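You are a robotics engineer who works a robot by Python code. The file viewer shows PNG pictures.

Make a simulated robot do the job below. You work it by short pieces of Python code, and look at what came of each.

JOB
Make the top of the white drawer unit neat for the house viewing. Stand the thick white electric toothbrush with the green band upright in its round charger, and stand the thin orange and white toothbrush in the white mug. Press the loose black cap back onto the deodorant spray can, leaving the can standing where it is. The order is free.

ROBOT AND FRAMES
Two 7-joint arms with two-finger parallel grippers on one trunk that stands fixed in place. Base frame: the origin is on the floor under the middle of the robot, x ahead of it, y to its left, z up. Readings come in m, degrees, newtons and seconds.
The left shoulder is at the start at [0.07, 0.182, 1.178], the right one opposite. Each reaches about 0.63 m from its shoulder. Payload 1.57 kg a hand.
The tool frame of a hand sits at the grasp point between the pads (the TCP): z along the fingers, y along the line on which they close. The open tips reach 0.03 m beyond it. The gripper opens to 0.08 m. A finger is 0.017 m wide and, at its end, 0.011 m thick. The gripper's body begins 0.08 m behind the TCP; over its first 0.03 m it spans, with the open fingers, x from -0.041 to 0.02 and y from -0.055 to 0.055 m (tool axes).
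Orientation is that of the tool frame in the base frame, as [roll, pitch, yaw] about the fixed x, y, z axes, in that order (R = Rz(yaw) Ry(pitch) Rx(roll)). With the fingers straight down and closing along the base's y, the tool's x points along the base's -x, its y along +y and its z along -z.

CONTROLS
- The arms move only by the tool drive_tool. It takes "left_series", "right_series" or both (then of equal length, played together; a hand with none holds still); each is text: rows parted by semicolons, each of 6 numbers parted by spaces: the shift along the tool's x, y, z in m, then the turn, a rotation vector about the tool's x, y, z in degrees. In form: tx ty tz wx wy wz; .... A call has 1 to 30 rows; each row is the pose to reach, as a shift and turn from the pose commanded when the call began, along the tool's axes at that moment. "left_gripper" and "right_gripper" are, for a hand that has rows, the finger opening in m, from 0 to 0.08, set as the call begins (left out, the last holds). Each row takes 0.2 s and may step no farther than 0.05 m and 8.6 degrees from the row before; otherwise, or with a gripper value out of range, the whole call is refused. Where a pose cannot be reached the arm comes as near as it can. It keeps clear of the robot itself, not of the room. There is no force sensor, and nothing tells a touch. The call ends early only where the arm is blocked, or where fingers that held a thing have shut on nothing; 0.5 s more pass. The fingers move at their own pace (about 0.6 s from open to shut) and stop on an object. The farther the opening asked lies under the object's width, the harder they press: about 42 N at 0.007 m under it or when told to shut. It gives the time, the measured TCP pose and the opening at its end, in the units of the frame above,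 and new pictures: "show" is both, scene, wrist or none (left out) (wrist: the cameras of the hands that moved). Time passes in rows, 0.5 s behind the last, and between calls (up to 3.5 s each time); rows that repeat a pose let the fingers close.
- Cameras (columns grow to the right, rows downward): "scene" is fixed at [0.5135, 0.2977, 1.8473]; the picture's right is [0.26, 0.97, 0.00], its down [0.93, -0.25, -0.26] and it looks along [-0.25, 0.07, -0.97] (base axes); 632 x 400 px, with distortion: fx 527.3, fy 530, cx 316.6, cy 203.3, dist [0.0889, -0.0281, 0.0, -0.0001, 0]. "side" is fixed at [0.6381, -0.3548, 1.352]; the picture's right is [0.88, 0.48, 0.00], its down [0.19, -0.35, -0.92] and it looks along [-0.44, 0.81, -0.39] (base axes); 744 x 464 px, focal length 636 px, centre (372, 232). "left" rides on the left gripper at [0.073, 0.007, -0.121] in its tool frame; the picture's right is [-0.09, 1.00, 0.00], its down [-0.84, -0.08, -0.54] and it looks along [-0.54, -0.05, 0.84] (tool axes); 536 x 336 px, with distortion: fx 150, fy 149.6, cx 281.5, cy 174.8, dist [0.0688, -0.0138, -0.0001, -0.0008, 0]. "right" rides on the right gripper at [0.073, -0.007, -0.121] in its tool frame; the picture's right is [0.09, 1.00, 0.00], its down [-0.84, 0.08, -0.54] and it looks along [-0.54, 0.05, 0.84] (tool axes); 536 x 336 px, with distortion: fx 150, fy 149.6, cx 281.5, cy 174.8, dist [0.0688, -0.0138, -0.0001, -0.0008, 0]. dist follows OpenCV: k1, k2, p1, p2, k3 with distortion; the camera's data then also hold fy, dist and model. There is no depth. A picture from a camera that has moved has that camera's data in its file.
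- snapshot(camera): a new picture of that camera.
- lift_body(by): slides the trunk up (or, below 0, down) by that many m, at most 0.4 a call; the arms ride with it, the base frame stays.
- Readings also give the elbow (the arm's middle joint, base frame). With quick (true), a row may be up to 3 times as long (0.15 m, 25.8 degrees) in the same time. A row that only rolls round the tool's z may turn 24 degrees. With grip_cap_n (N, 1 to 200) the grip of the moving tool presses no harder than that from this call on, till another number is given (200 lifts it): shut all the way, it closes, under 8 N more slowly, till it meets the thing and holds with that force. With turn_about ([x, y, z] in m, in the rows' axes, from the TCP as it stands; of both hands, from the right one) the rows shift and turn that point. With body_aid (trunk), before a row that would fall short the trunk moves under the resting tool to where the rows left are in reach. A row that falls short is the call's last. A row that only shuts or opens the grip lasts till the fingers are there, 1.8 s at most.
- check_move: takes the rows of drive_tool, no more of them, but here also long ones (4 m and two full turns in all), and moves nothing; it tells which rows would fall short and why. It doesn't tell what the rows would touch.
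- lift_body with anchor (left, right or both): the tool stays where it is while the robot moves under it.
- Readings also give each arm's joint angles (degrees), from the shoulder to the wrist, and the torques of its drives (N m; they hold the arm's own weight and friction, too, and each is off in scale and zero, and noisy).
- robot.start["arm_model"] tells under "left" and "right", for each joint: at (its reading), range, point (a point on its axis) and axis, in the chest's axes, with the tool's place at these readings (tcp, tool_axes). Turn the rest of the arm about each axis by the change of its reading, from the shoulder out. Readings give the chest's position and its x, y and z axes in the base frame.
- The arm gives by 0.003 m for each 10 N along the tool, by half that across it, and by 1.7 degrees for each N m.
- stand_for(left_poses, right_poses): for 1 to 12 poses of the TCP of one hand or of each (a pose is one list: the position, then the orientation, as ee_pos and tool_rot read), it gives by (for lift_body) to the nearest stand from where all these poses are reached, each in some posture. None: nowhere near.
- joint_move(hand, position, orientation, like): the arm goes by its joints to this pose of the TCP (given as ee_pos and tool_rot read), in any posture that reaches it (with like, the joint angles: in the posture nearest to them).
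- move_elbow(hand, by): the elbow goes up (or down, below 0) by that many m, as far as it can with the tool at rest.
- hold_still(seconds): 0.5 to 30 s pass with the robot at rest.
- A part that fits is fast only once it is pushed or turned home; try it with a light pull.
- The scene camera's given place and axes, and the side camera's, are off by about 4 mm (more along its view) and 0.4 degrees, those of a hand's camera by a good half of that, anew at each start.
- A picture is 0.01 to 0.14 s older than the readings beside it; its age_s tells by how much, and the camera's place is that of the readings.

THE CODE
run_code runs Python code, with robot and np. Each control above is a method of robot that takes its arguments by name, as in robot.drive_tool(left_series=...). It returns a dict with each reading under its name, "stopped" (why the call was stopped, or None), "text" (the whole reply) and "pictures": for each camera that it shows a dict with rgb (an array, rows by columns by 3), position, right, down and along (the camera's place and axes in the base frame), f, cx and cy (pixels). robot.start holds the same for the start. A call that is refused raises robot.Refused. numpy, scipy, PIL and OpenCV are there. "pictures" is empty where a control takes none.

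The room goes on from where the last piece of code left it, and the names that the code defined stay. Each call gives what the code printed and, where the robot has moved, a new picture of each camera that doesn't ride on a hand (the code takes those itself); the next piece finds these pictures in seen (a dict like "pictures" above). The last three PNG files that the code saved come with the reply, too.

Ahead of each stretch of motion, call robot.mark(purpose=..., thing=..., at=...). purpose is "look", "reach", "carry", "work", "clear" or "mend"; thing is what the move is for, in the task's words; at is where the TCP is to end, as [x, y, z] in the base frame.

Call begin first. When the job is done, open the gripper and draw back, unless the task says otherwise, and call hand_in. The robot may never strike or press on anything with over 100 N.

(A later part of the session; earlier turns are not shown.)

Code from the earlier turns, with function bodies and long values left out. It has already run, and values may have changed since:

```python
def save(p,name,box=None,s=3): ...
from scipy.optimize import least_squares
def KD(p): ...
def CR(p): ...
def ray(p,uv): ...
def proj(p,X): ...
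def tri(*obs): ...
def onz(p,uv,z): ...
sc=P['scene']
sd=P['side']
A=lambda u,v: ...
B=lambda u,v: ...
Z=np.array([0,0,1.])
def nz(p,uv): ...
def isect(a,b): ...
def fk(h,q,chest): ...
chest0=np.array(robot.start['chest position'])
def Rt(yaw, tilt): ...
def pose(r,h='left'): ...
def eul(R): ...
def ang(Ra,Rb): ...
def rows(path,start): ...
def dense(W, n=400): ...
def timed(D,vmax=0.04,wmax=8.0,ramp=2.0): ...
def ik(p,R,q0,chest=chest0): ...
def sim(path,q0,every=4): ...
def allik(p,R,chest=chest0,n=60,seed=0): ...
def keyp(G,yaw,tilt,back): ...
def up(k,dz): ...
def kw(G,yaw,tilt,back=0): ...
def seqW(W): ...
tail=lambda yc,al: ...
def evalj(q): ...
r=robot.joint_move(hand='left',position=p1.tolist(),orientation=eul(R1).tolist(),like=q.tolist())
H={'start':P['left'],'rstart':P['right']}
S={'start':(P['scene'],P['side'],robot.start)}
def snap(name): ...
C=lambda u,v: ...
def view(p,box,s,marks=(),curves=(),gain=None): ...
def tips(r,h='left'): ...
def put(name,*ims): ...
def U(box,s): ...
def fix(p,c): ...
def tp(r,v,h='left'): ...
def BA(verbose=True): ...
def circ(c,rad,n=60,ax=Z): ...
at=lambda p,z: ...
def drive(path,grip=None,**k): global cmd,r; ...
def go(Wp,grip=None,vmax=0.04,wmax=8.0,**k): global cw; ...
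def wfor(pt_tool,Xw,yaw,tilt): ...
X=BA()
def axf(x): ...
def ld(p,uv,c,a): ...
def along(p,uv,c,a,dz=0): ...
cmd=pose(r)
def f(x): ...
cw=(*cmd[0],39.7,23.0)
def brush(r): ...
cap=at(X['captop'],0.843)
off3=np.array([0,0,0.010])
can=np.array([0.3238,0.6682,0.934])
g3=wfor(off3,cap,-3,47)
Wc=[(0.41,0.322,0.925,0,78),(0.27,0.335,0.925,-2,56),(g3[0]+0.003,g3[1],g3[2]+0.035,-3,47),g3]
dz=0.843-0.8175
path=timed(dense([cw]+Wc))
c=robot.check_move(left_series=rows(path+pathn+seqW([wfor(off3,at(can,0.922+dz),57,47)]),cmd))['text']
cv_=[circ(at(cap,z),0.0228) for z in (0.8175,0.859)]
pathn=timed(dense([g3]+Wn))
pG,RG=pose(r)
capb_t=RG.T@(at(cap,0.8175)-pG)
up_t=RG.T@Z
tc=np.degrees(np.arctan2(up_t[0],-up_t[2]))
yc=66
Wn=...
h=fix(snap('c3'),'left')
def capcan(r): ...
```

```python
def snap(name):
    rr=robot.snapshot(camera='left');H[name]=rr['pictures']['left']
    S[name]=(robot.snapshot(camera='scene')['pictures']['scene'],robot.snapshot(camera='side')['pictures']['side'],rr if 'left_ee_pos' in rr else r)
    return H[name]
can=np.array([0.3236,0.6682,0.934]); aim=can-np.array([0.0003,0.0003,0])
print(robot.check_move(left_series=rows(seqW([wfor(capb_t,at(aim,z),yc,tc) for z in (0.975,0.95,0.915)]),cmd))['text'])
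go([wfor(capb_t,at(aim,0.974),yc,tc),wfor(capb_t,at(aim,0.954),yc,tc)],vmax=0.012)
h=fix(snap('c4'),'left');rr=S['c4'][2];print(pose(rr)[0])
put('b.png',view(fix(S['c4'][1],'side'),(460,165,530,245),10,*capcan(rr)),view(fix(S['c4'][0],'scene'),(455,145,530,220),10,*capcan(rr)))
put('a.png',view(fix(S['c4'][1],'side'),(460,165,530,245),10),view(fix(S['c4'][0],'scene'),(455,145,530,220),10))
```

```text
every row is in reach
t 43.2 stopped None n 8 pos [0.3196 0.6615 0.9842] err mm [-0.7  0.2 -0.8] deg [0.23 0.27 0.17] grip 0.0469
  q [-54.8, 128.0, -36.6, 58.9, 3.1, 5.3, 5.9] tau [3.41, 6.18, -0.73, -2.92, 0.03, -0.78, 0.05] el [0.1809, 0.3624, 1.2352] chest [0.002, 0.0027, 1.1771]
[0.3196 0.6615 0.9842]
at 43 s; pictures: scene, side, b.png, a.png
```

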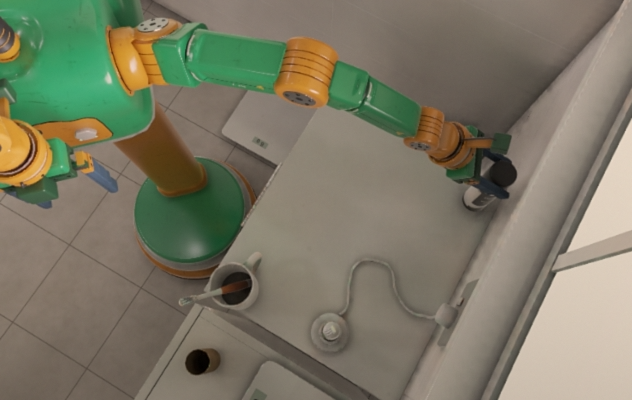

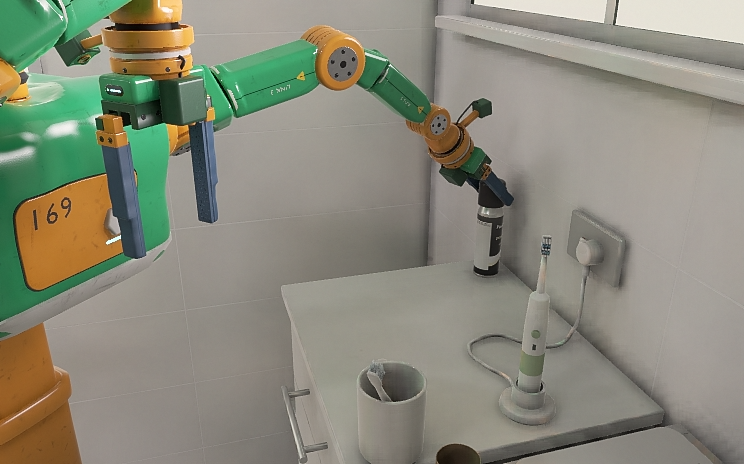

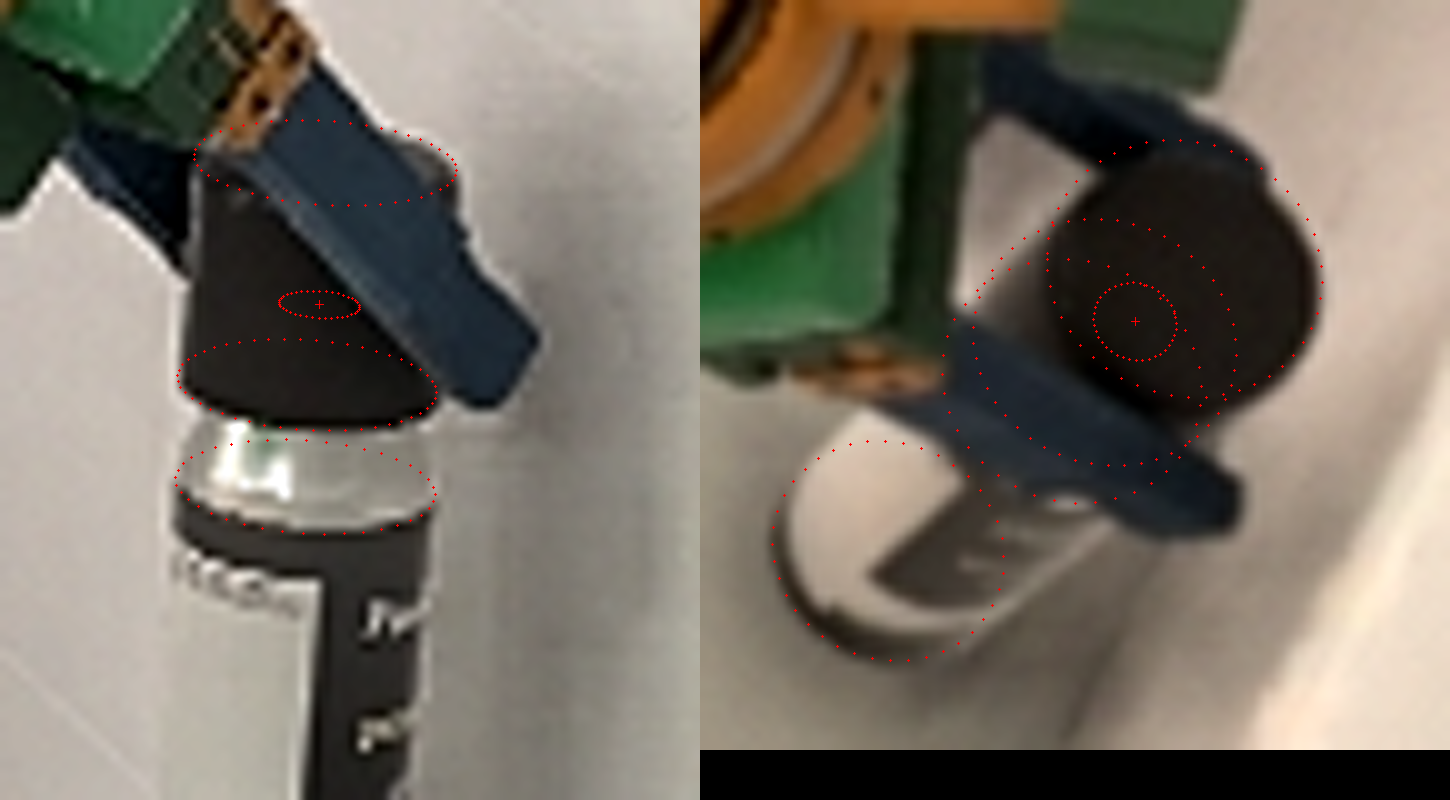

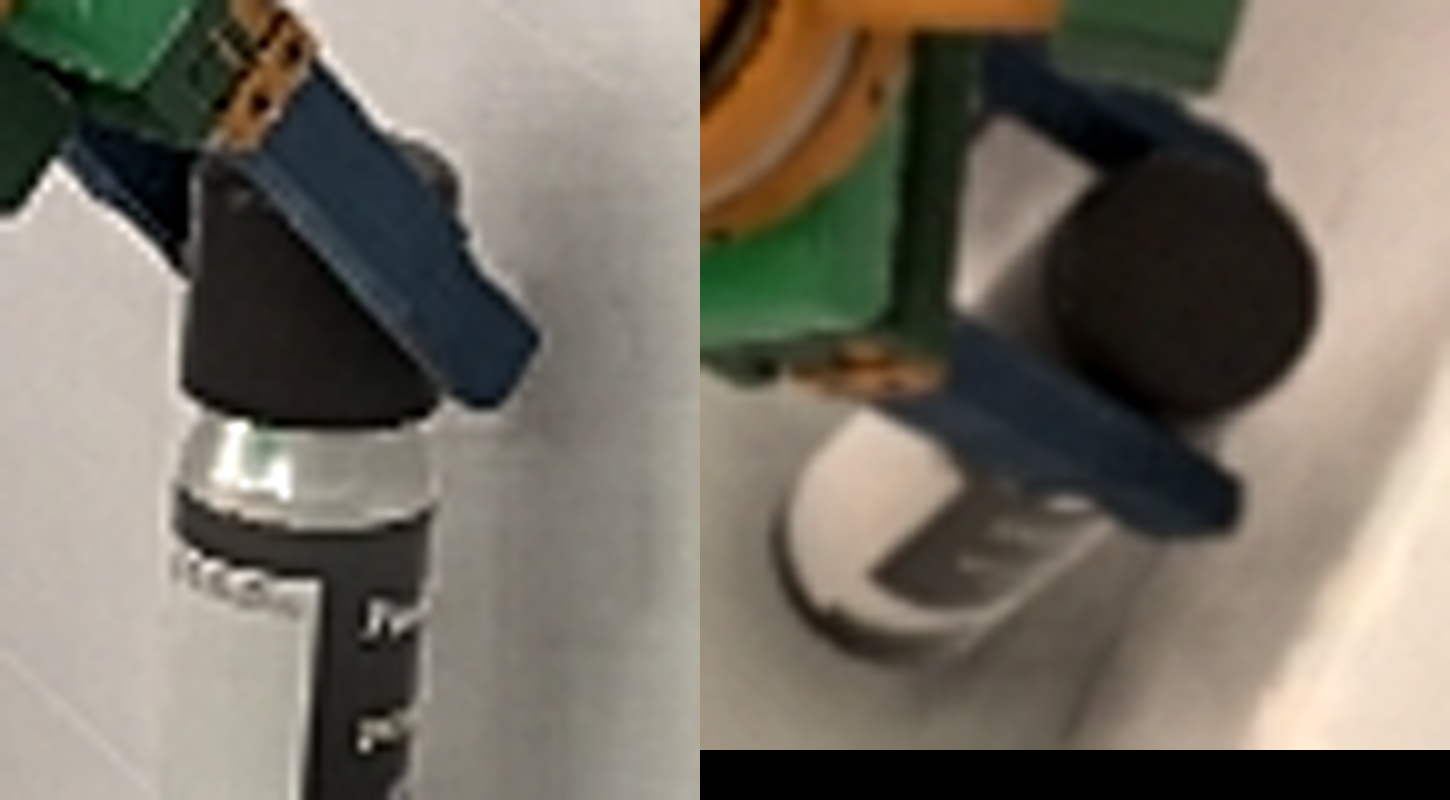

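```python
tau0=np.array(r['left_joint torques'])
def force(r):
    q=np.array(r['left_joint angles']);J=[]
    f=lambda q:(lambda o:o[0]+o[1]@off3)(fk('left',q,chest0))
    for i in range(7):
        d=np.zeros(7);d[i]=0.01;J.append((f(q+d)-f(q))/np.radians(0.01))
    J=np.array(J);dt=np.array(r['left_joint torques'])-tau0;w=np.array([1,1,1,2,4,4,4.])
    print('dtau',dt.round(2),'Jz',J[:,2].round(3),'F on can',np.linalg.lstsq(J*w[:,None],dt*w,rcond=None)[0].round(1),'Fz only %.1f'%((J[:,2]*w)@(dt*w)/((J[:,2]*w)@(J[:,2]*w))))
def look(k):
    snap(k);rr=S[k][2];p,R=pose(rr);print('cap bottom',p+R@capb_t);force(rr)
    put('a.png',view(fix(S[k][1],'side'),(460,170,530,285),8),view(fix(S[k][1],'side'),(460,170,530,285),8,*capcan(rr)))
    put('b.png',view(fix(S[k][0],'scene'),(455,145,530,220),8,*capcan(rr)),view(fix(H[k],'left'),(235,120,335,220),7,*capcan(rr)))
robot.mark(purpose='work',thing='black cap onto the deodorant spray can',at=list(map(float,wfor(capb_t,at(aim,0.932),yc,tc)[:3])))
go([wfor(capb_t,at(aim,0.932),yc,tc)],vmax=0.005)
look('c5')
```

```text
t 44.8 stopped None n 6 pos [0.3198 0.6588 0.9721] err mm [-0.5 -2.5  9.1] deg [ 0.93 -0.12 -0.01] grip 0.0469
  q [-61.0, 126.3, -31.9, 55.8, 3.5, 3.8, 6.3] tau [-0.26, -0.31, 0.87, 3.37, 0.05, 3.15, 0.01] el [0.1829, 0.3651, 1.2224] chest [0.0002, -0.0031, 1.1787]
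cap bottom [0.3228 0.666  0.9412]
dtau [-3.67 -6.49  1.6   6.29  0.02  3.93 -0.04] Jz [ 0.254  0.236 -0.047 -0.33  -0.001 -0.162  0.   ] F on can [ -6.3  -8.6 -12.8] Fz only -21.5
at 45 s; pictures: scene, side, a.png, b.png
```

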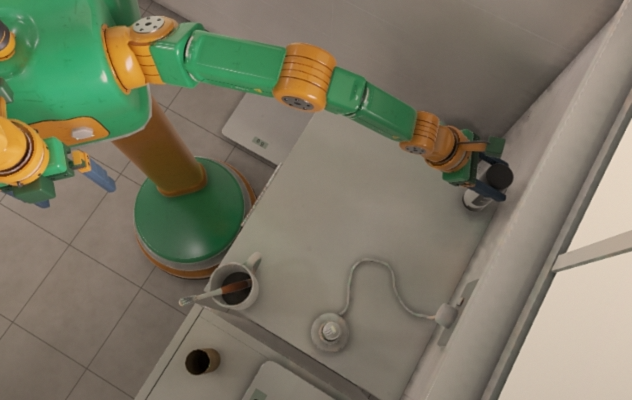

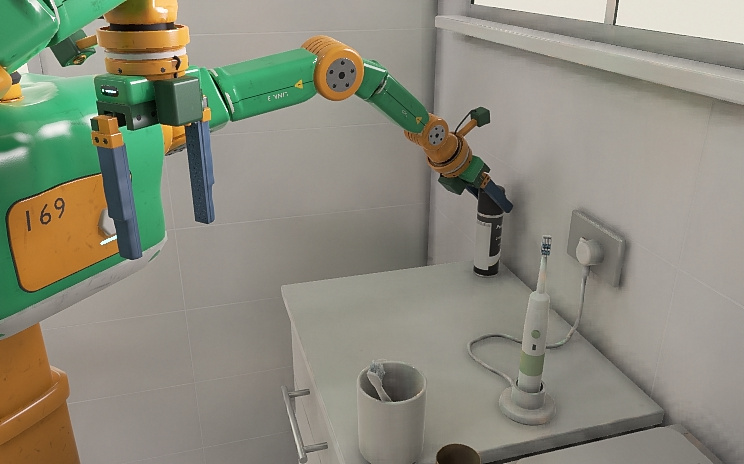

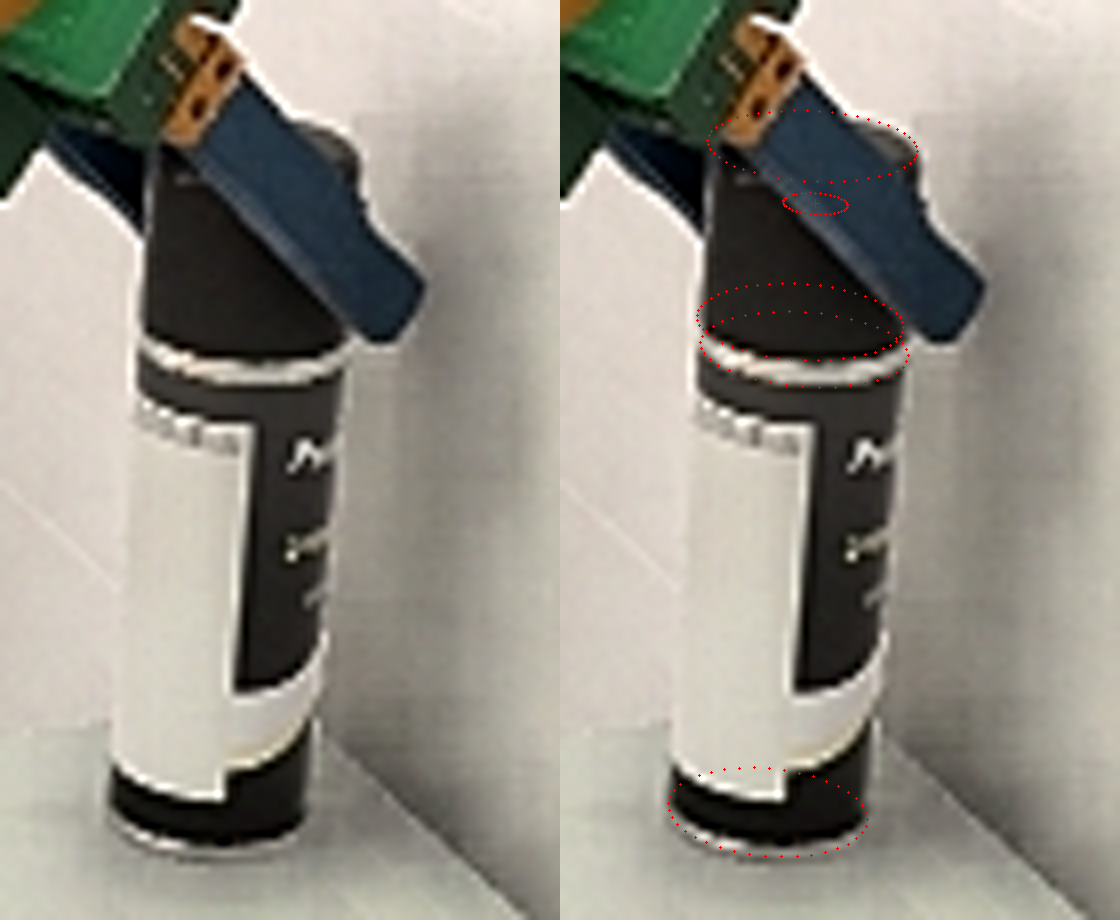

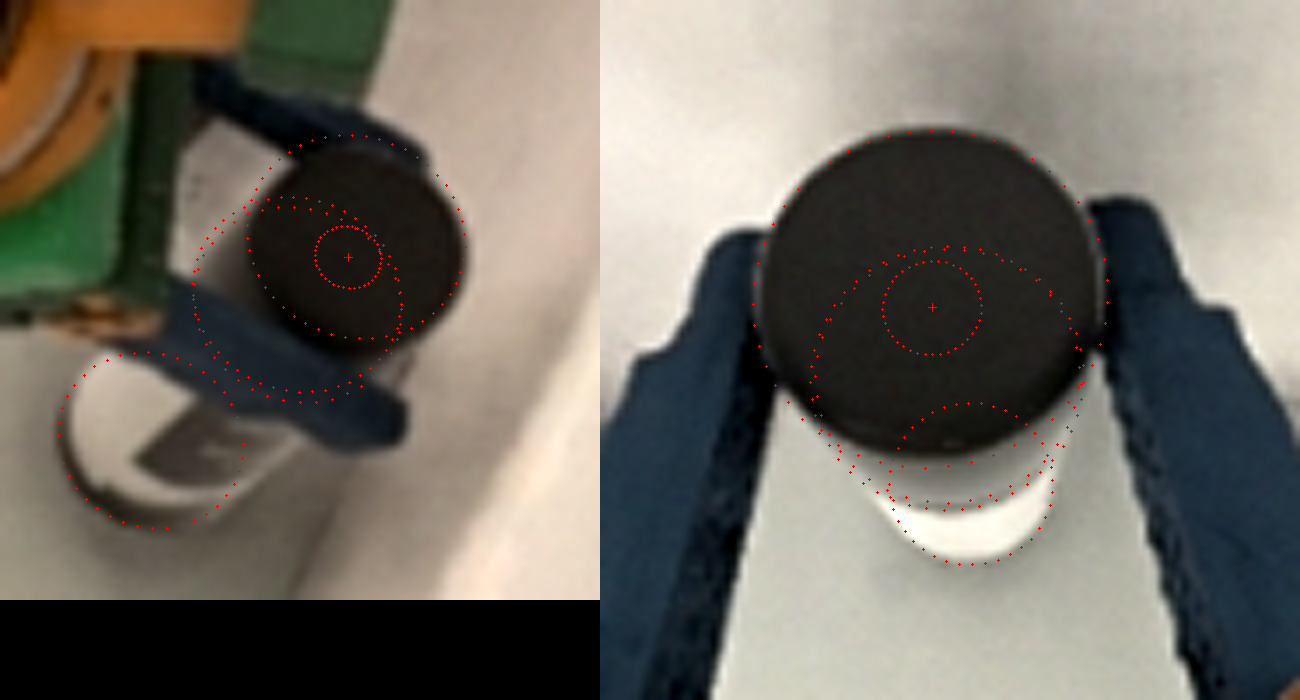

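```python
cv_=[circ(at(can,z),0.0228,40) for z in (0.934,0.941)]
put('a.png',view(fix(H['p2'],'left'),(30,0,150,60),11,[],cv_))
put('b.png',view(fix(H['p1'],'left'),(120,45,195,115),9,[],cv_),view(fix(sd,'side'),(470,188,512,228),16,[],cv_))
```

```text
at 45 s; pictures: a.png, b.png
```

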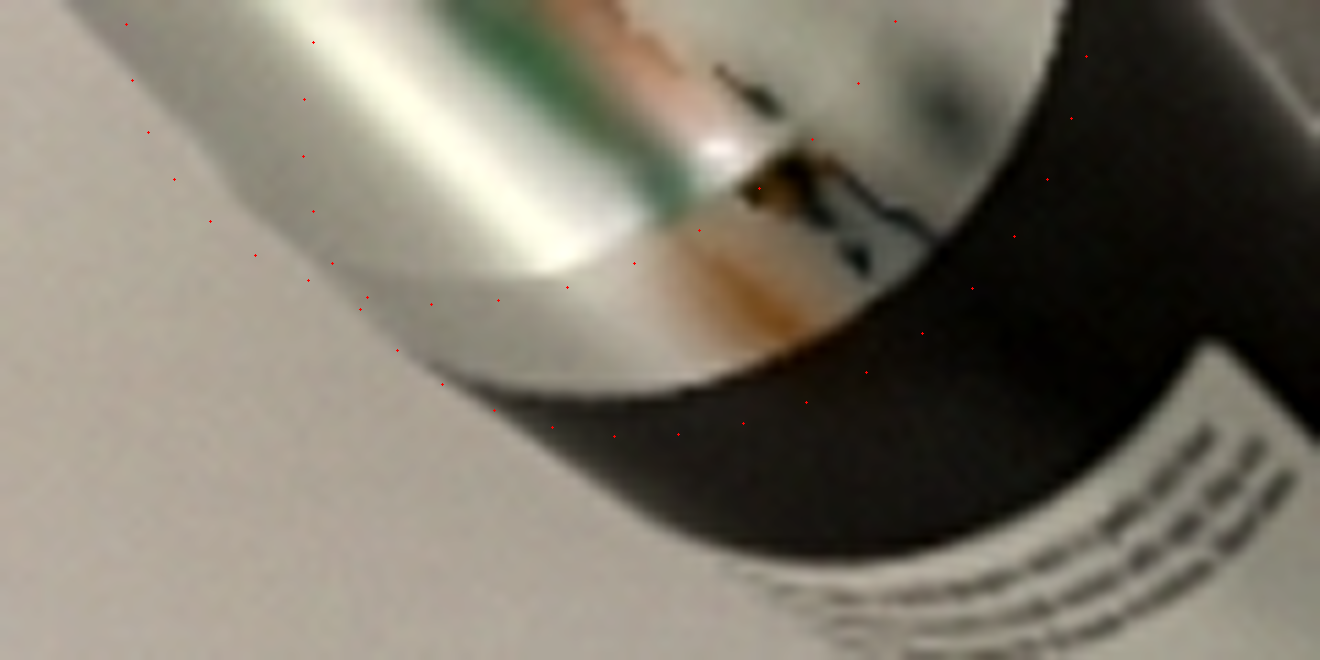

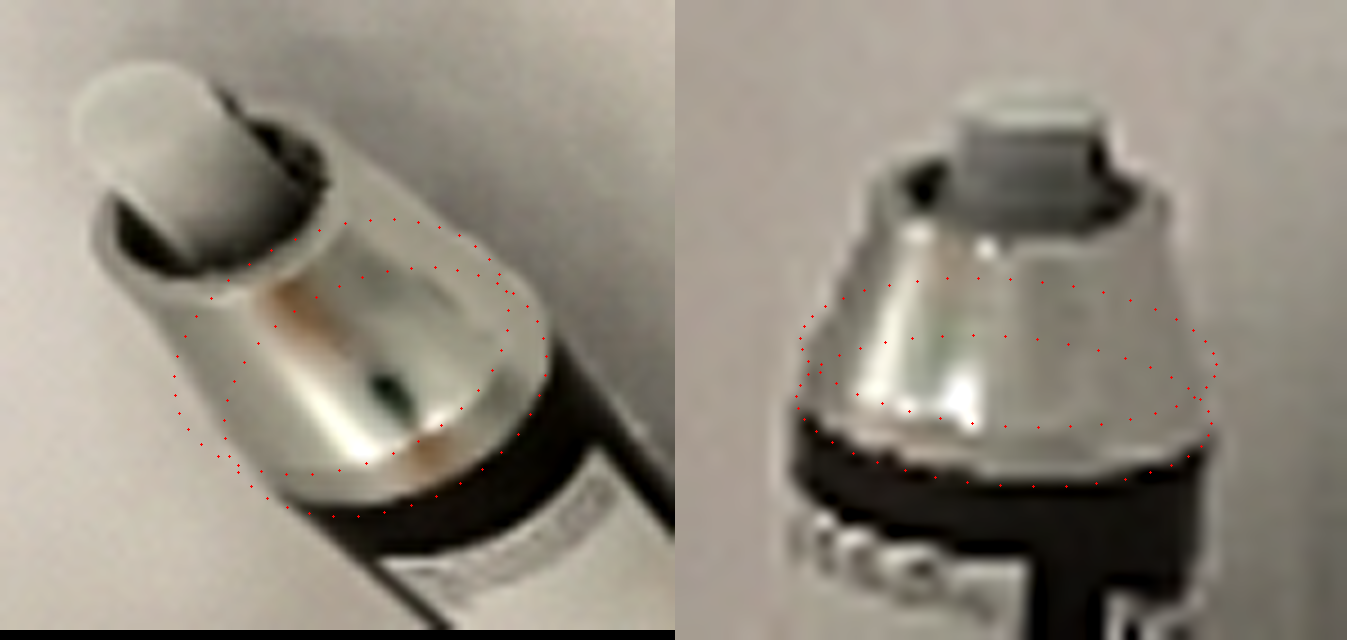

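```python
from scipy.ndimage import map_coordinates, gaussian_filter
def shift(a,b,box):
    ga=gaussian_filter(a['rgb'].astype(float).mean(2),0.7);gb=gaussian_filter(b['rgb'].astype(float).mean(2),0.7)
    yy,xx=np.mgrid[box[1]:box[3],box[0]:box[2]];t=ga[yy,xx]
    best=min((least_squares(lambda x:(map_coordinates(gb,[yy+x[1],xx+x[0]],order=1)*x[2]+x[3]-t).ravel(),[0.1,y0,1,0],diff_step=1e-2) for y0 in (0.1,-2.1)),key=lambda s:s.cost)
    return best.x[:2].round(2)
def canshift(k):
    print(k,'side top',shift(sd,S[k][1],(483,221,499,231)),'side bottom',shift(sd,S[k][1],(476,255,497,275)),'scene label',shift(sc,S[k][0],(470,200,486,208)),'scene base',shift(sc,S[k][0],(460,196,476,213)))
for k in ('c4','c5'):
    canshift(k);print(S[k][2]['chest position'],S[k][2]['chest axes'])
print('cap in hand',shift(H['c2'],H['c4'],(262,172,305,188)),shift(H['c4'],H['c5'],(262,134,305,160)))
print('right finger side',shift(S['c4'][1],S['c5'][1],(190,200,225,230)),'scene',shift(S['c4'][0],S['c5'][0],(95,170,125,200)))
```

```text
c4 side top [0.04 0.02] side bottom [0.01 0.  ] scene label [0.02 0.01] scene base [-0.03  0.01]
[0.002, 0.0027, 1.1771] [[1.0, 0.0, -0.0021], [0.0, 1.0, -0.0026], [0.0021, 0.0026, 1.0]]
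c5 side top [-0.31  0.12] side bottom [-0.06  0.03] scene label [-0.22 -0.02] scene base [-0.2 -0. ]
[0.0002, -0.0031, 1.1787] [[1.0, 0.0002, 0.0004], [-0.0002, 1.0, 0.0017], [-0.0004, -0.0017, 1.0]]
cap in hand [0.22 0.  ] [-0.03 -0.  ]
right finger side [-3.44  0.6 ] scene [-1.65 -0.12]
at 45 s; pictures: none, as the robot has not moved
```

```python
hf=np.array([np.cos(np.radians(62)),np.sin(np.radians(62)),0])
w1=wfor(capb_t,at(aim,0.9305)+hf*0.002,yc,tc-0.3);w2=wfor(capb_t,at(aim,0.925)+hf*0.004,yc,tc-0.8)
robot.mark(purpose='work',thing='black cap onto the deodorant spray can',at=list(map(float,w2[:3])))
go([w1,w2],vmax=0.0025)
look('c6');canshift('c6');print('cap in hand',shift(H['c4'],H['c6'],(262,134,305,160)))
```

```text
t 46.1 stopped None n 6 pos [0.3215 0.66   0.9714] err mm [-0.9 -5.2 15.3] deg [ 1.09 -0.49 -0.3 ] grip 0.0469
  q [-64.5, 124.6, -28.6, 50.6, 3.3, 7.0, 5.9] tau [-2.33, -3.6, 1.74, 5.67, 0.15, 4.83, 0.08] el [0.1815, 0.3668, 1.2115] chest [-0.0017, -0.0053, 1.1801]
cap bottom [0.3246 0.6668 0.9404]
dtau [-5.74 -9.78  2.47  8.59  0.12  5.61  0.03] Jz [ 0.256  0.212 -0.041 -0.334 -0.002 -0.16   0.   ] F on can [-11.4 -13.3 -16.1] Fz only -30.4
c6 side top [-0.12  0.06] side bottom [-0.01  0.06] scene label [-0.14  0.02] scene base [-0.14  0.01]
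cap in hand [-0.02 -0.02]
at 46 s; pictures: scene, side, a.png, b.png
```

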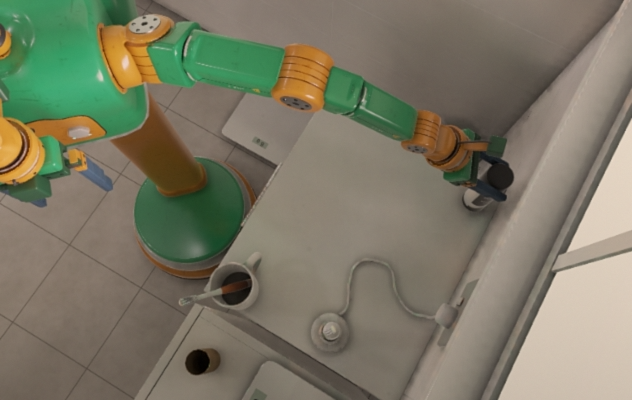

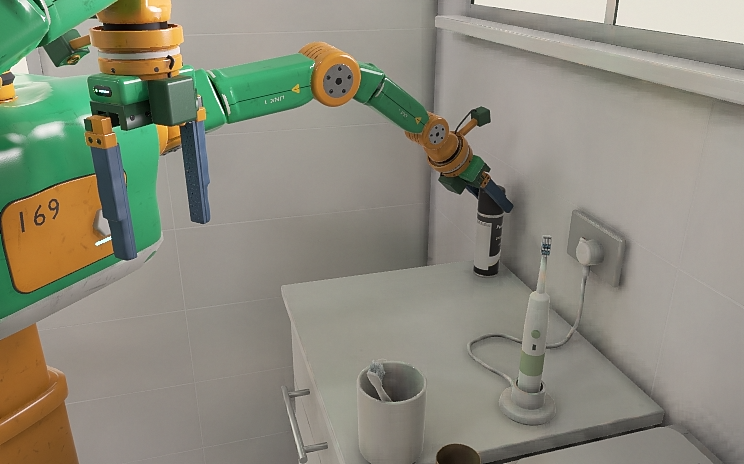

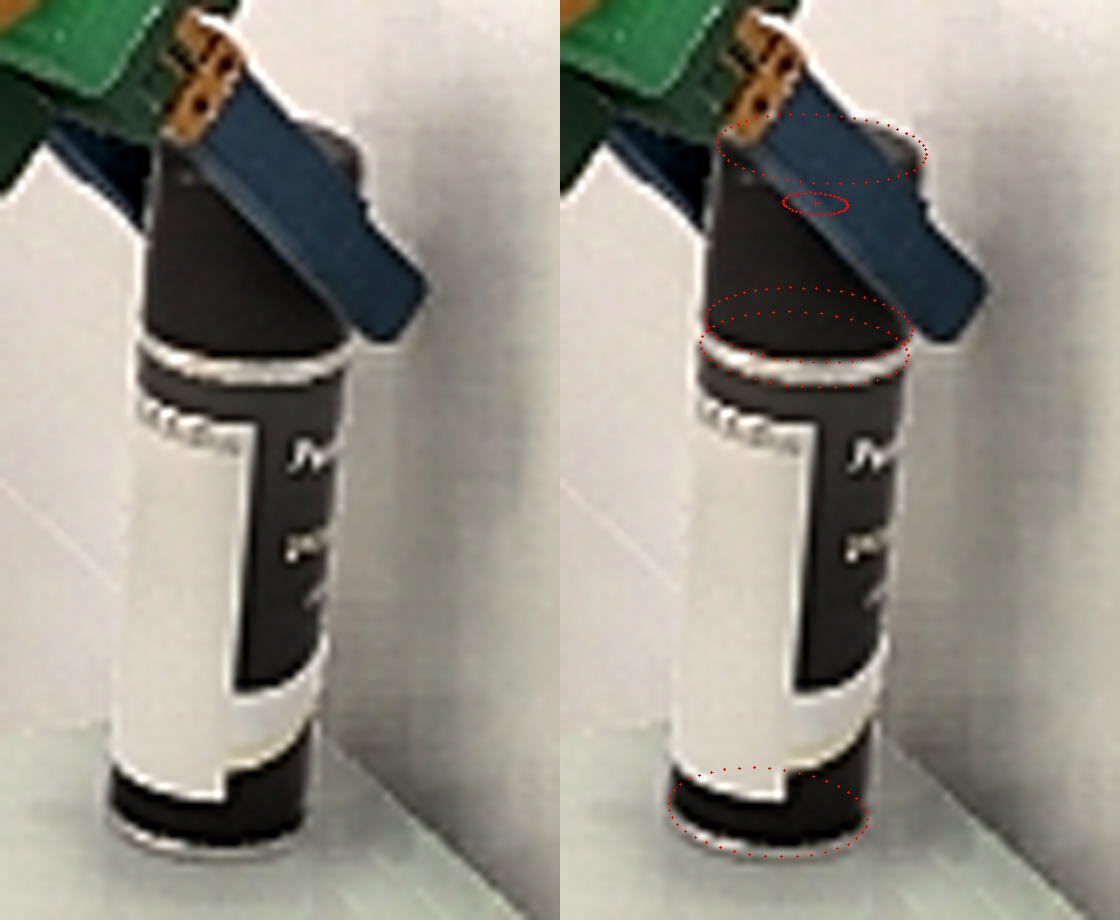

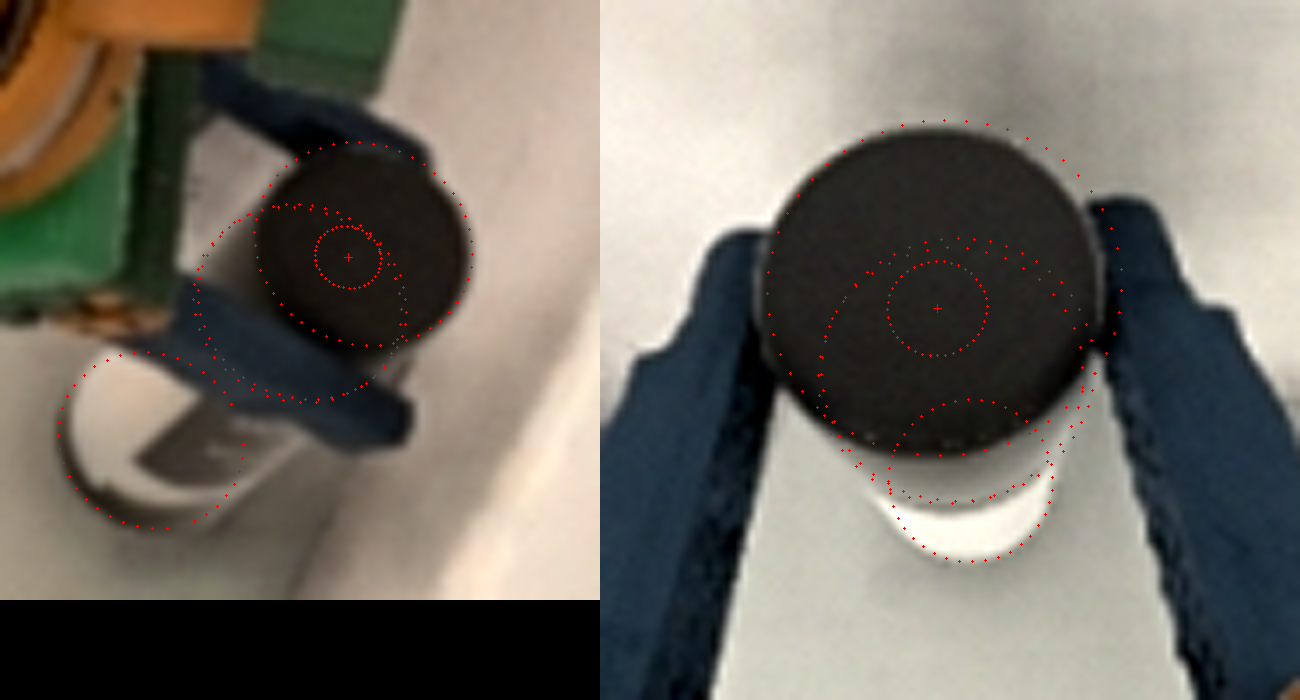

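```python
w1=wfor(capb_t,at(aim,0.941),yc,tc);w2=wfor(capb_t,at(aim,0.9455),yc,tc)
robot.mark(purpose='work',thing='black cap on the deodorant spray can (light pull)',at=list(map(float,w2[:3])))
go([w1,w2],vmax=0.005)
look('c7');canshift('c7');print('cap in hand',shift(H['c4'],H['c7'],(262,134,305,160)),'cap in side',shift(S['c6'][1],S['c7'][1],(490,184,518,208)))
```

```text
t 47.7 stopped None n 6 pos [0.3205 0.6631 0.9775] err mm [0.2 1.8 1. ] deg [-0.12 -0.02  0.33] grip 0.0469
  q [-56.8, 127.2, -34.9, 57.8, 3.2, 5.1, 6.2] tau [3.36, 5.88, -0.34, -3.44, 0.05, -1.15, 0.04] el [0.1814, 0.3674, 1.2294] chest [0.004, 0.0028, 1.1789]
cap bottom [0.3234 0.6697 0.9465]
dtau [-0.05 -0.3   0.39 -0.52  0.02 -0.37 -0.01] Jz [ 0.252  0.266 -0.044 -0.33  -0.001 -0.16   0.   ] F on can [ 3.5  5.4 -3.6] Fz only 1.6
c7 side top [ 0.08 -3.19] side bottom [-0.25 -2.98] scene label [ 0.63 -1.17] scene base [ 0.38 -1.06]
cap in hand [ 0.04 -0.03] cap in side [ 0.27 -3.46]
at 48 s; pictures: scene, side, a.png, b.png
```

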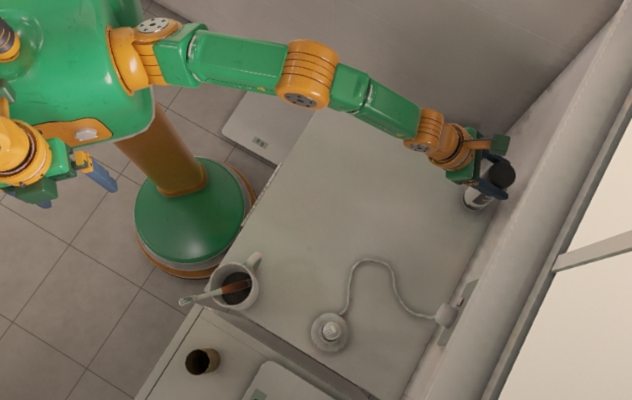

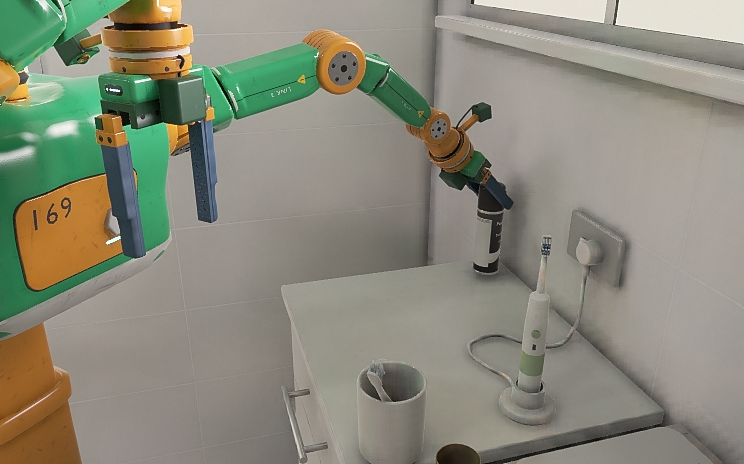

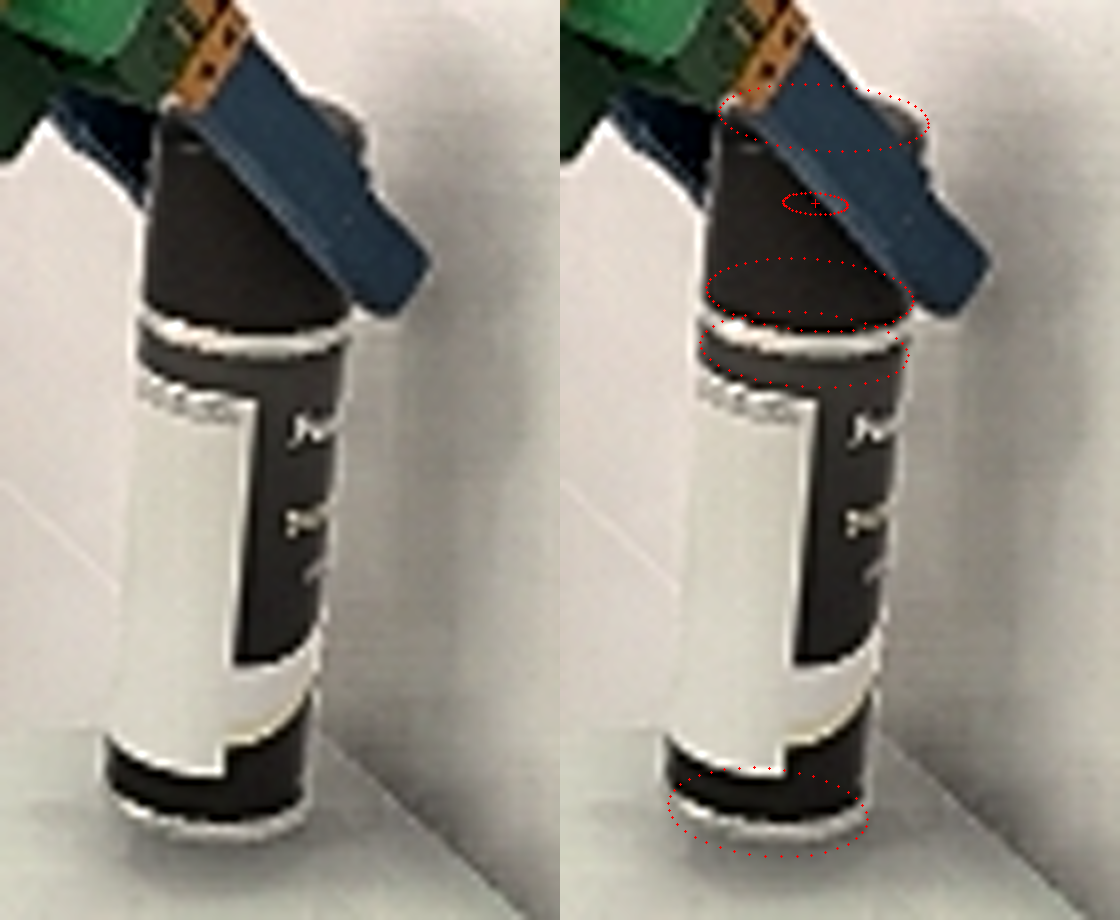

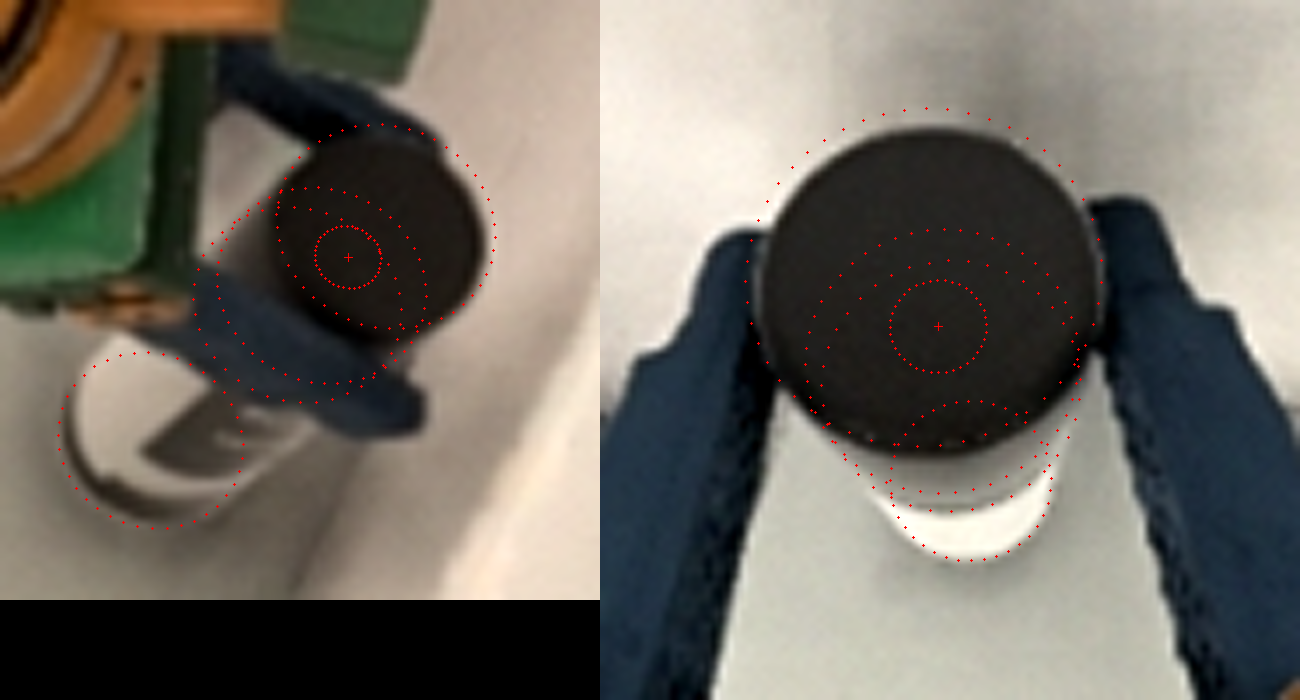

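```python
w1=wfor(capb_t,at(aim,0.9392),yc,tc)
robot.mark(purpose='work',thing='deodorant spray can (back down after the pull)',at=list(map(float,w1[:3])))
go([w1],vmax=0.004)
look('c8');canshift('c8')
assert abs(shift(sd,S['c8'][1],(476,255,497,275))[1])<0.8
wb=(w1[0]-0.046,w1[1]-0.102,w1[2]+0.035,yc,tc)
print(robot.check_move(left_series=rows(seqW([wb]),cmd))['text'])
robot.mark(purpose='clear',thing='deodorant spray can',at=list(map(float,wb[:3])))
drive([cmd],grip=0.07)
assert r['left_grip_width']>0.064
go([wb],vmax=0.03)
snap('end');canshift('end')
print('mug',shift(sd,S['end'][1],(352,405,432,462)),'charger',shift(sd,S['end'][1],(497,405,560,428)))
put('a.png',view(S['end'][1],(330,170,640,464),4))
put('b.png',view(S['end'][0],(170,140,530,370),4))
save(H['end'],'c.png',None,2.2)
```

```text
t 48.6 stopped None n 4 pos [0.3197 0.6623 0.9715] err mm [-0.6  1.   1.3] deg [0.03 0.06 0.27] grip 0.0469
  q [-58.4, 126.8, -33.7, 57.5, 3.3, 4.3, 6.3] tau [3.13, 4.85, -0.26, -3.05, 0.06, -0.8, 0.05] el [0.1796, 0.3625, 1.2279] chest [0.004, 0.0027, 1.179]
cap bottom [0.3226 0.669  0.9405]
dtau [-0.28 -1.33  0.47 -0.13  0.03 -0.02  0.  ] Jz [ 0.252  0.254 -0.045 -0.329 -0.001 -0.16   0.   ] F on can [ 2.6  5.2 -4.8] Fz only -0.2
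c8 side top [-0.24 -0.22] side bottom [-0.43 -0.16] scene label [-0.11 -0.41] scene base [-0.31 -0.42]
every row is in reach
t 49.1 stopped None n 1 pos [0.3201 0.6619 0.9713] err mm [-0.2  0.6  1.1] deg [-0.09  0.04  0.4 ] grip 0.0695
  q [-58.8, 126.7, -33.5, 57.2, 3.3, 4.4, 6.3] tau [3.72, 4.65, -0.71, -2.61, -0.03, -0.9, -0.03] el [0.1804, 0.3662, 1.2231] chest [0.0041, 0.0028, 1.1789]
t 51.4 stopped None n 6 pos [0.2742 0.56   1.0044] err mm [-0.1  0.7 -0.8] deg [-0.09  0.04  0.4 ] grip 0.0695
  q [-30.6, 146.9, -51.3, 110.9, 5.0, -20.9, 5.2] tau [2.45, 6.28, -0.4, -1.96, 0.08, -0.96, 0.03] el [0.1698, 0.3135, 1.3221] chest [0.0024, 0.0023, 1.1808]
end side top [-0.48  0.04] side bottom [-0.51 -0.01] scene label [-0.21 -0.38] scene base [-0.34 -0.43]
mug [-0.12  0.18] charger [ 0.15 -0.  ]
at 51 s; pictures: scene, side, a.png, b.png, c.png
```

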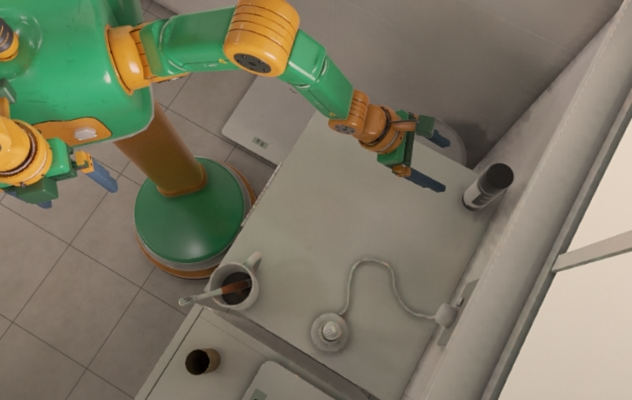

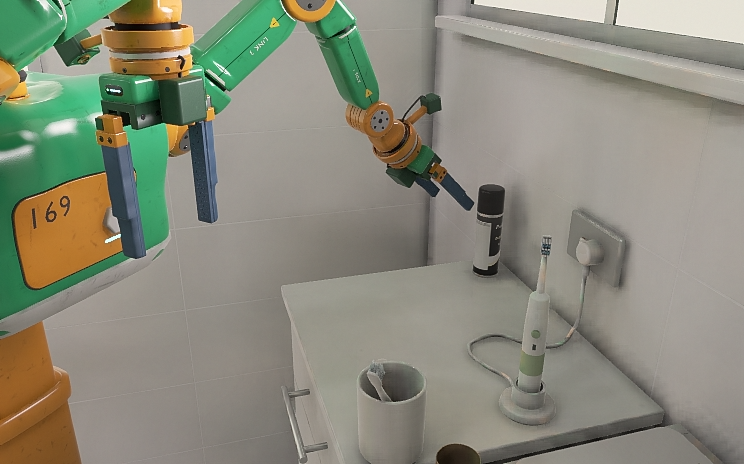

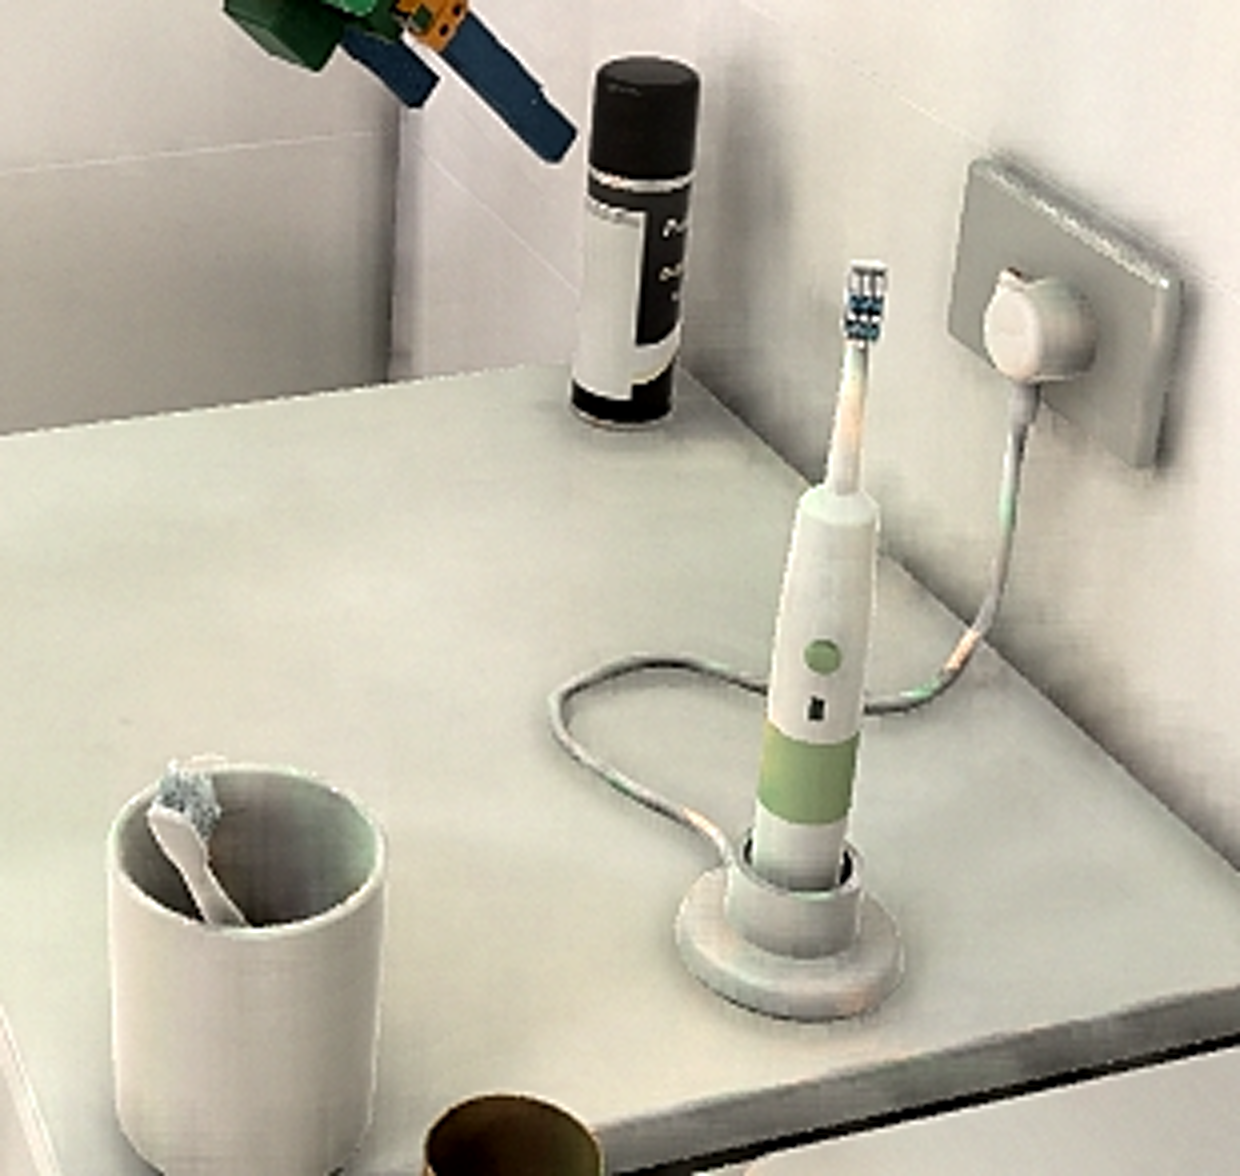

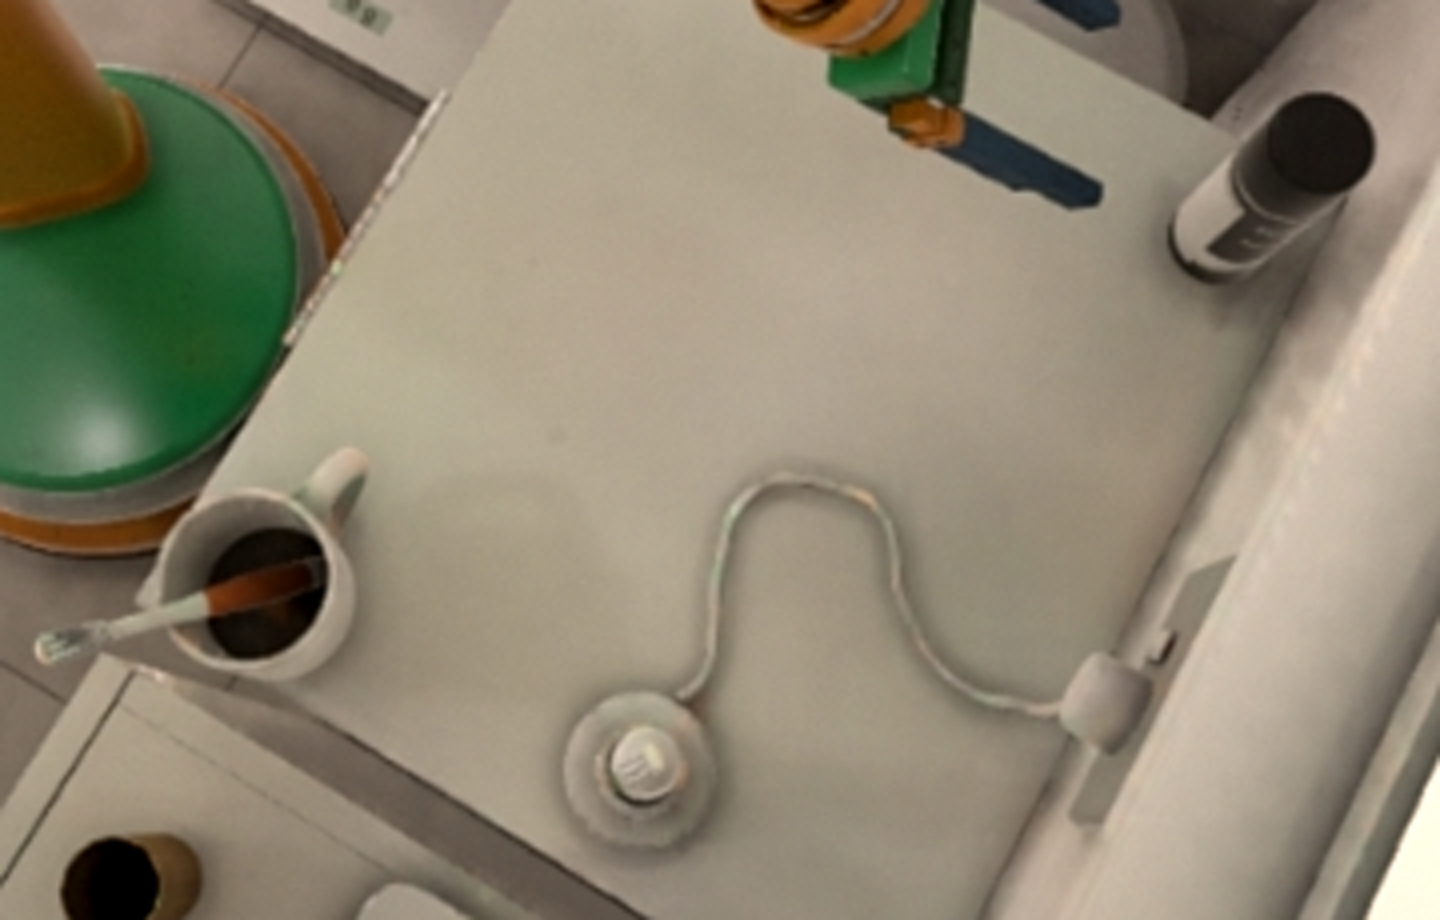

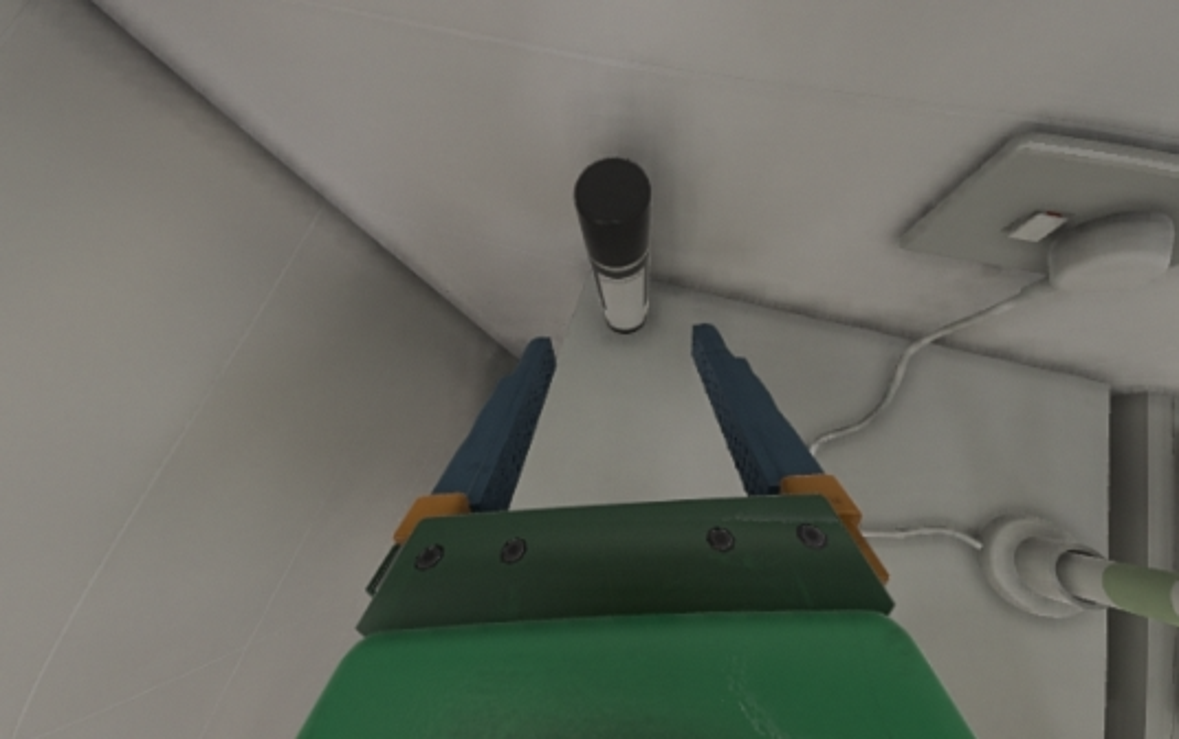

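Request:
hand_in()

```text
Handed in.
```

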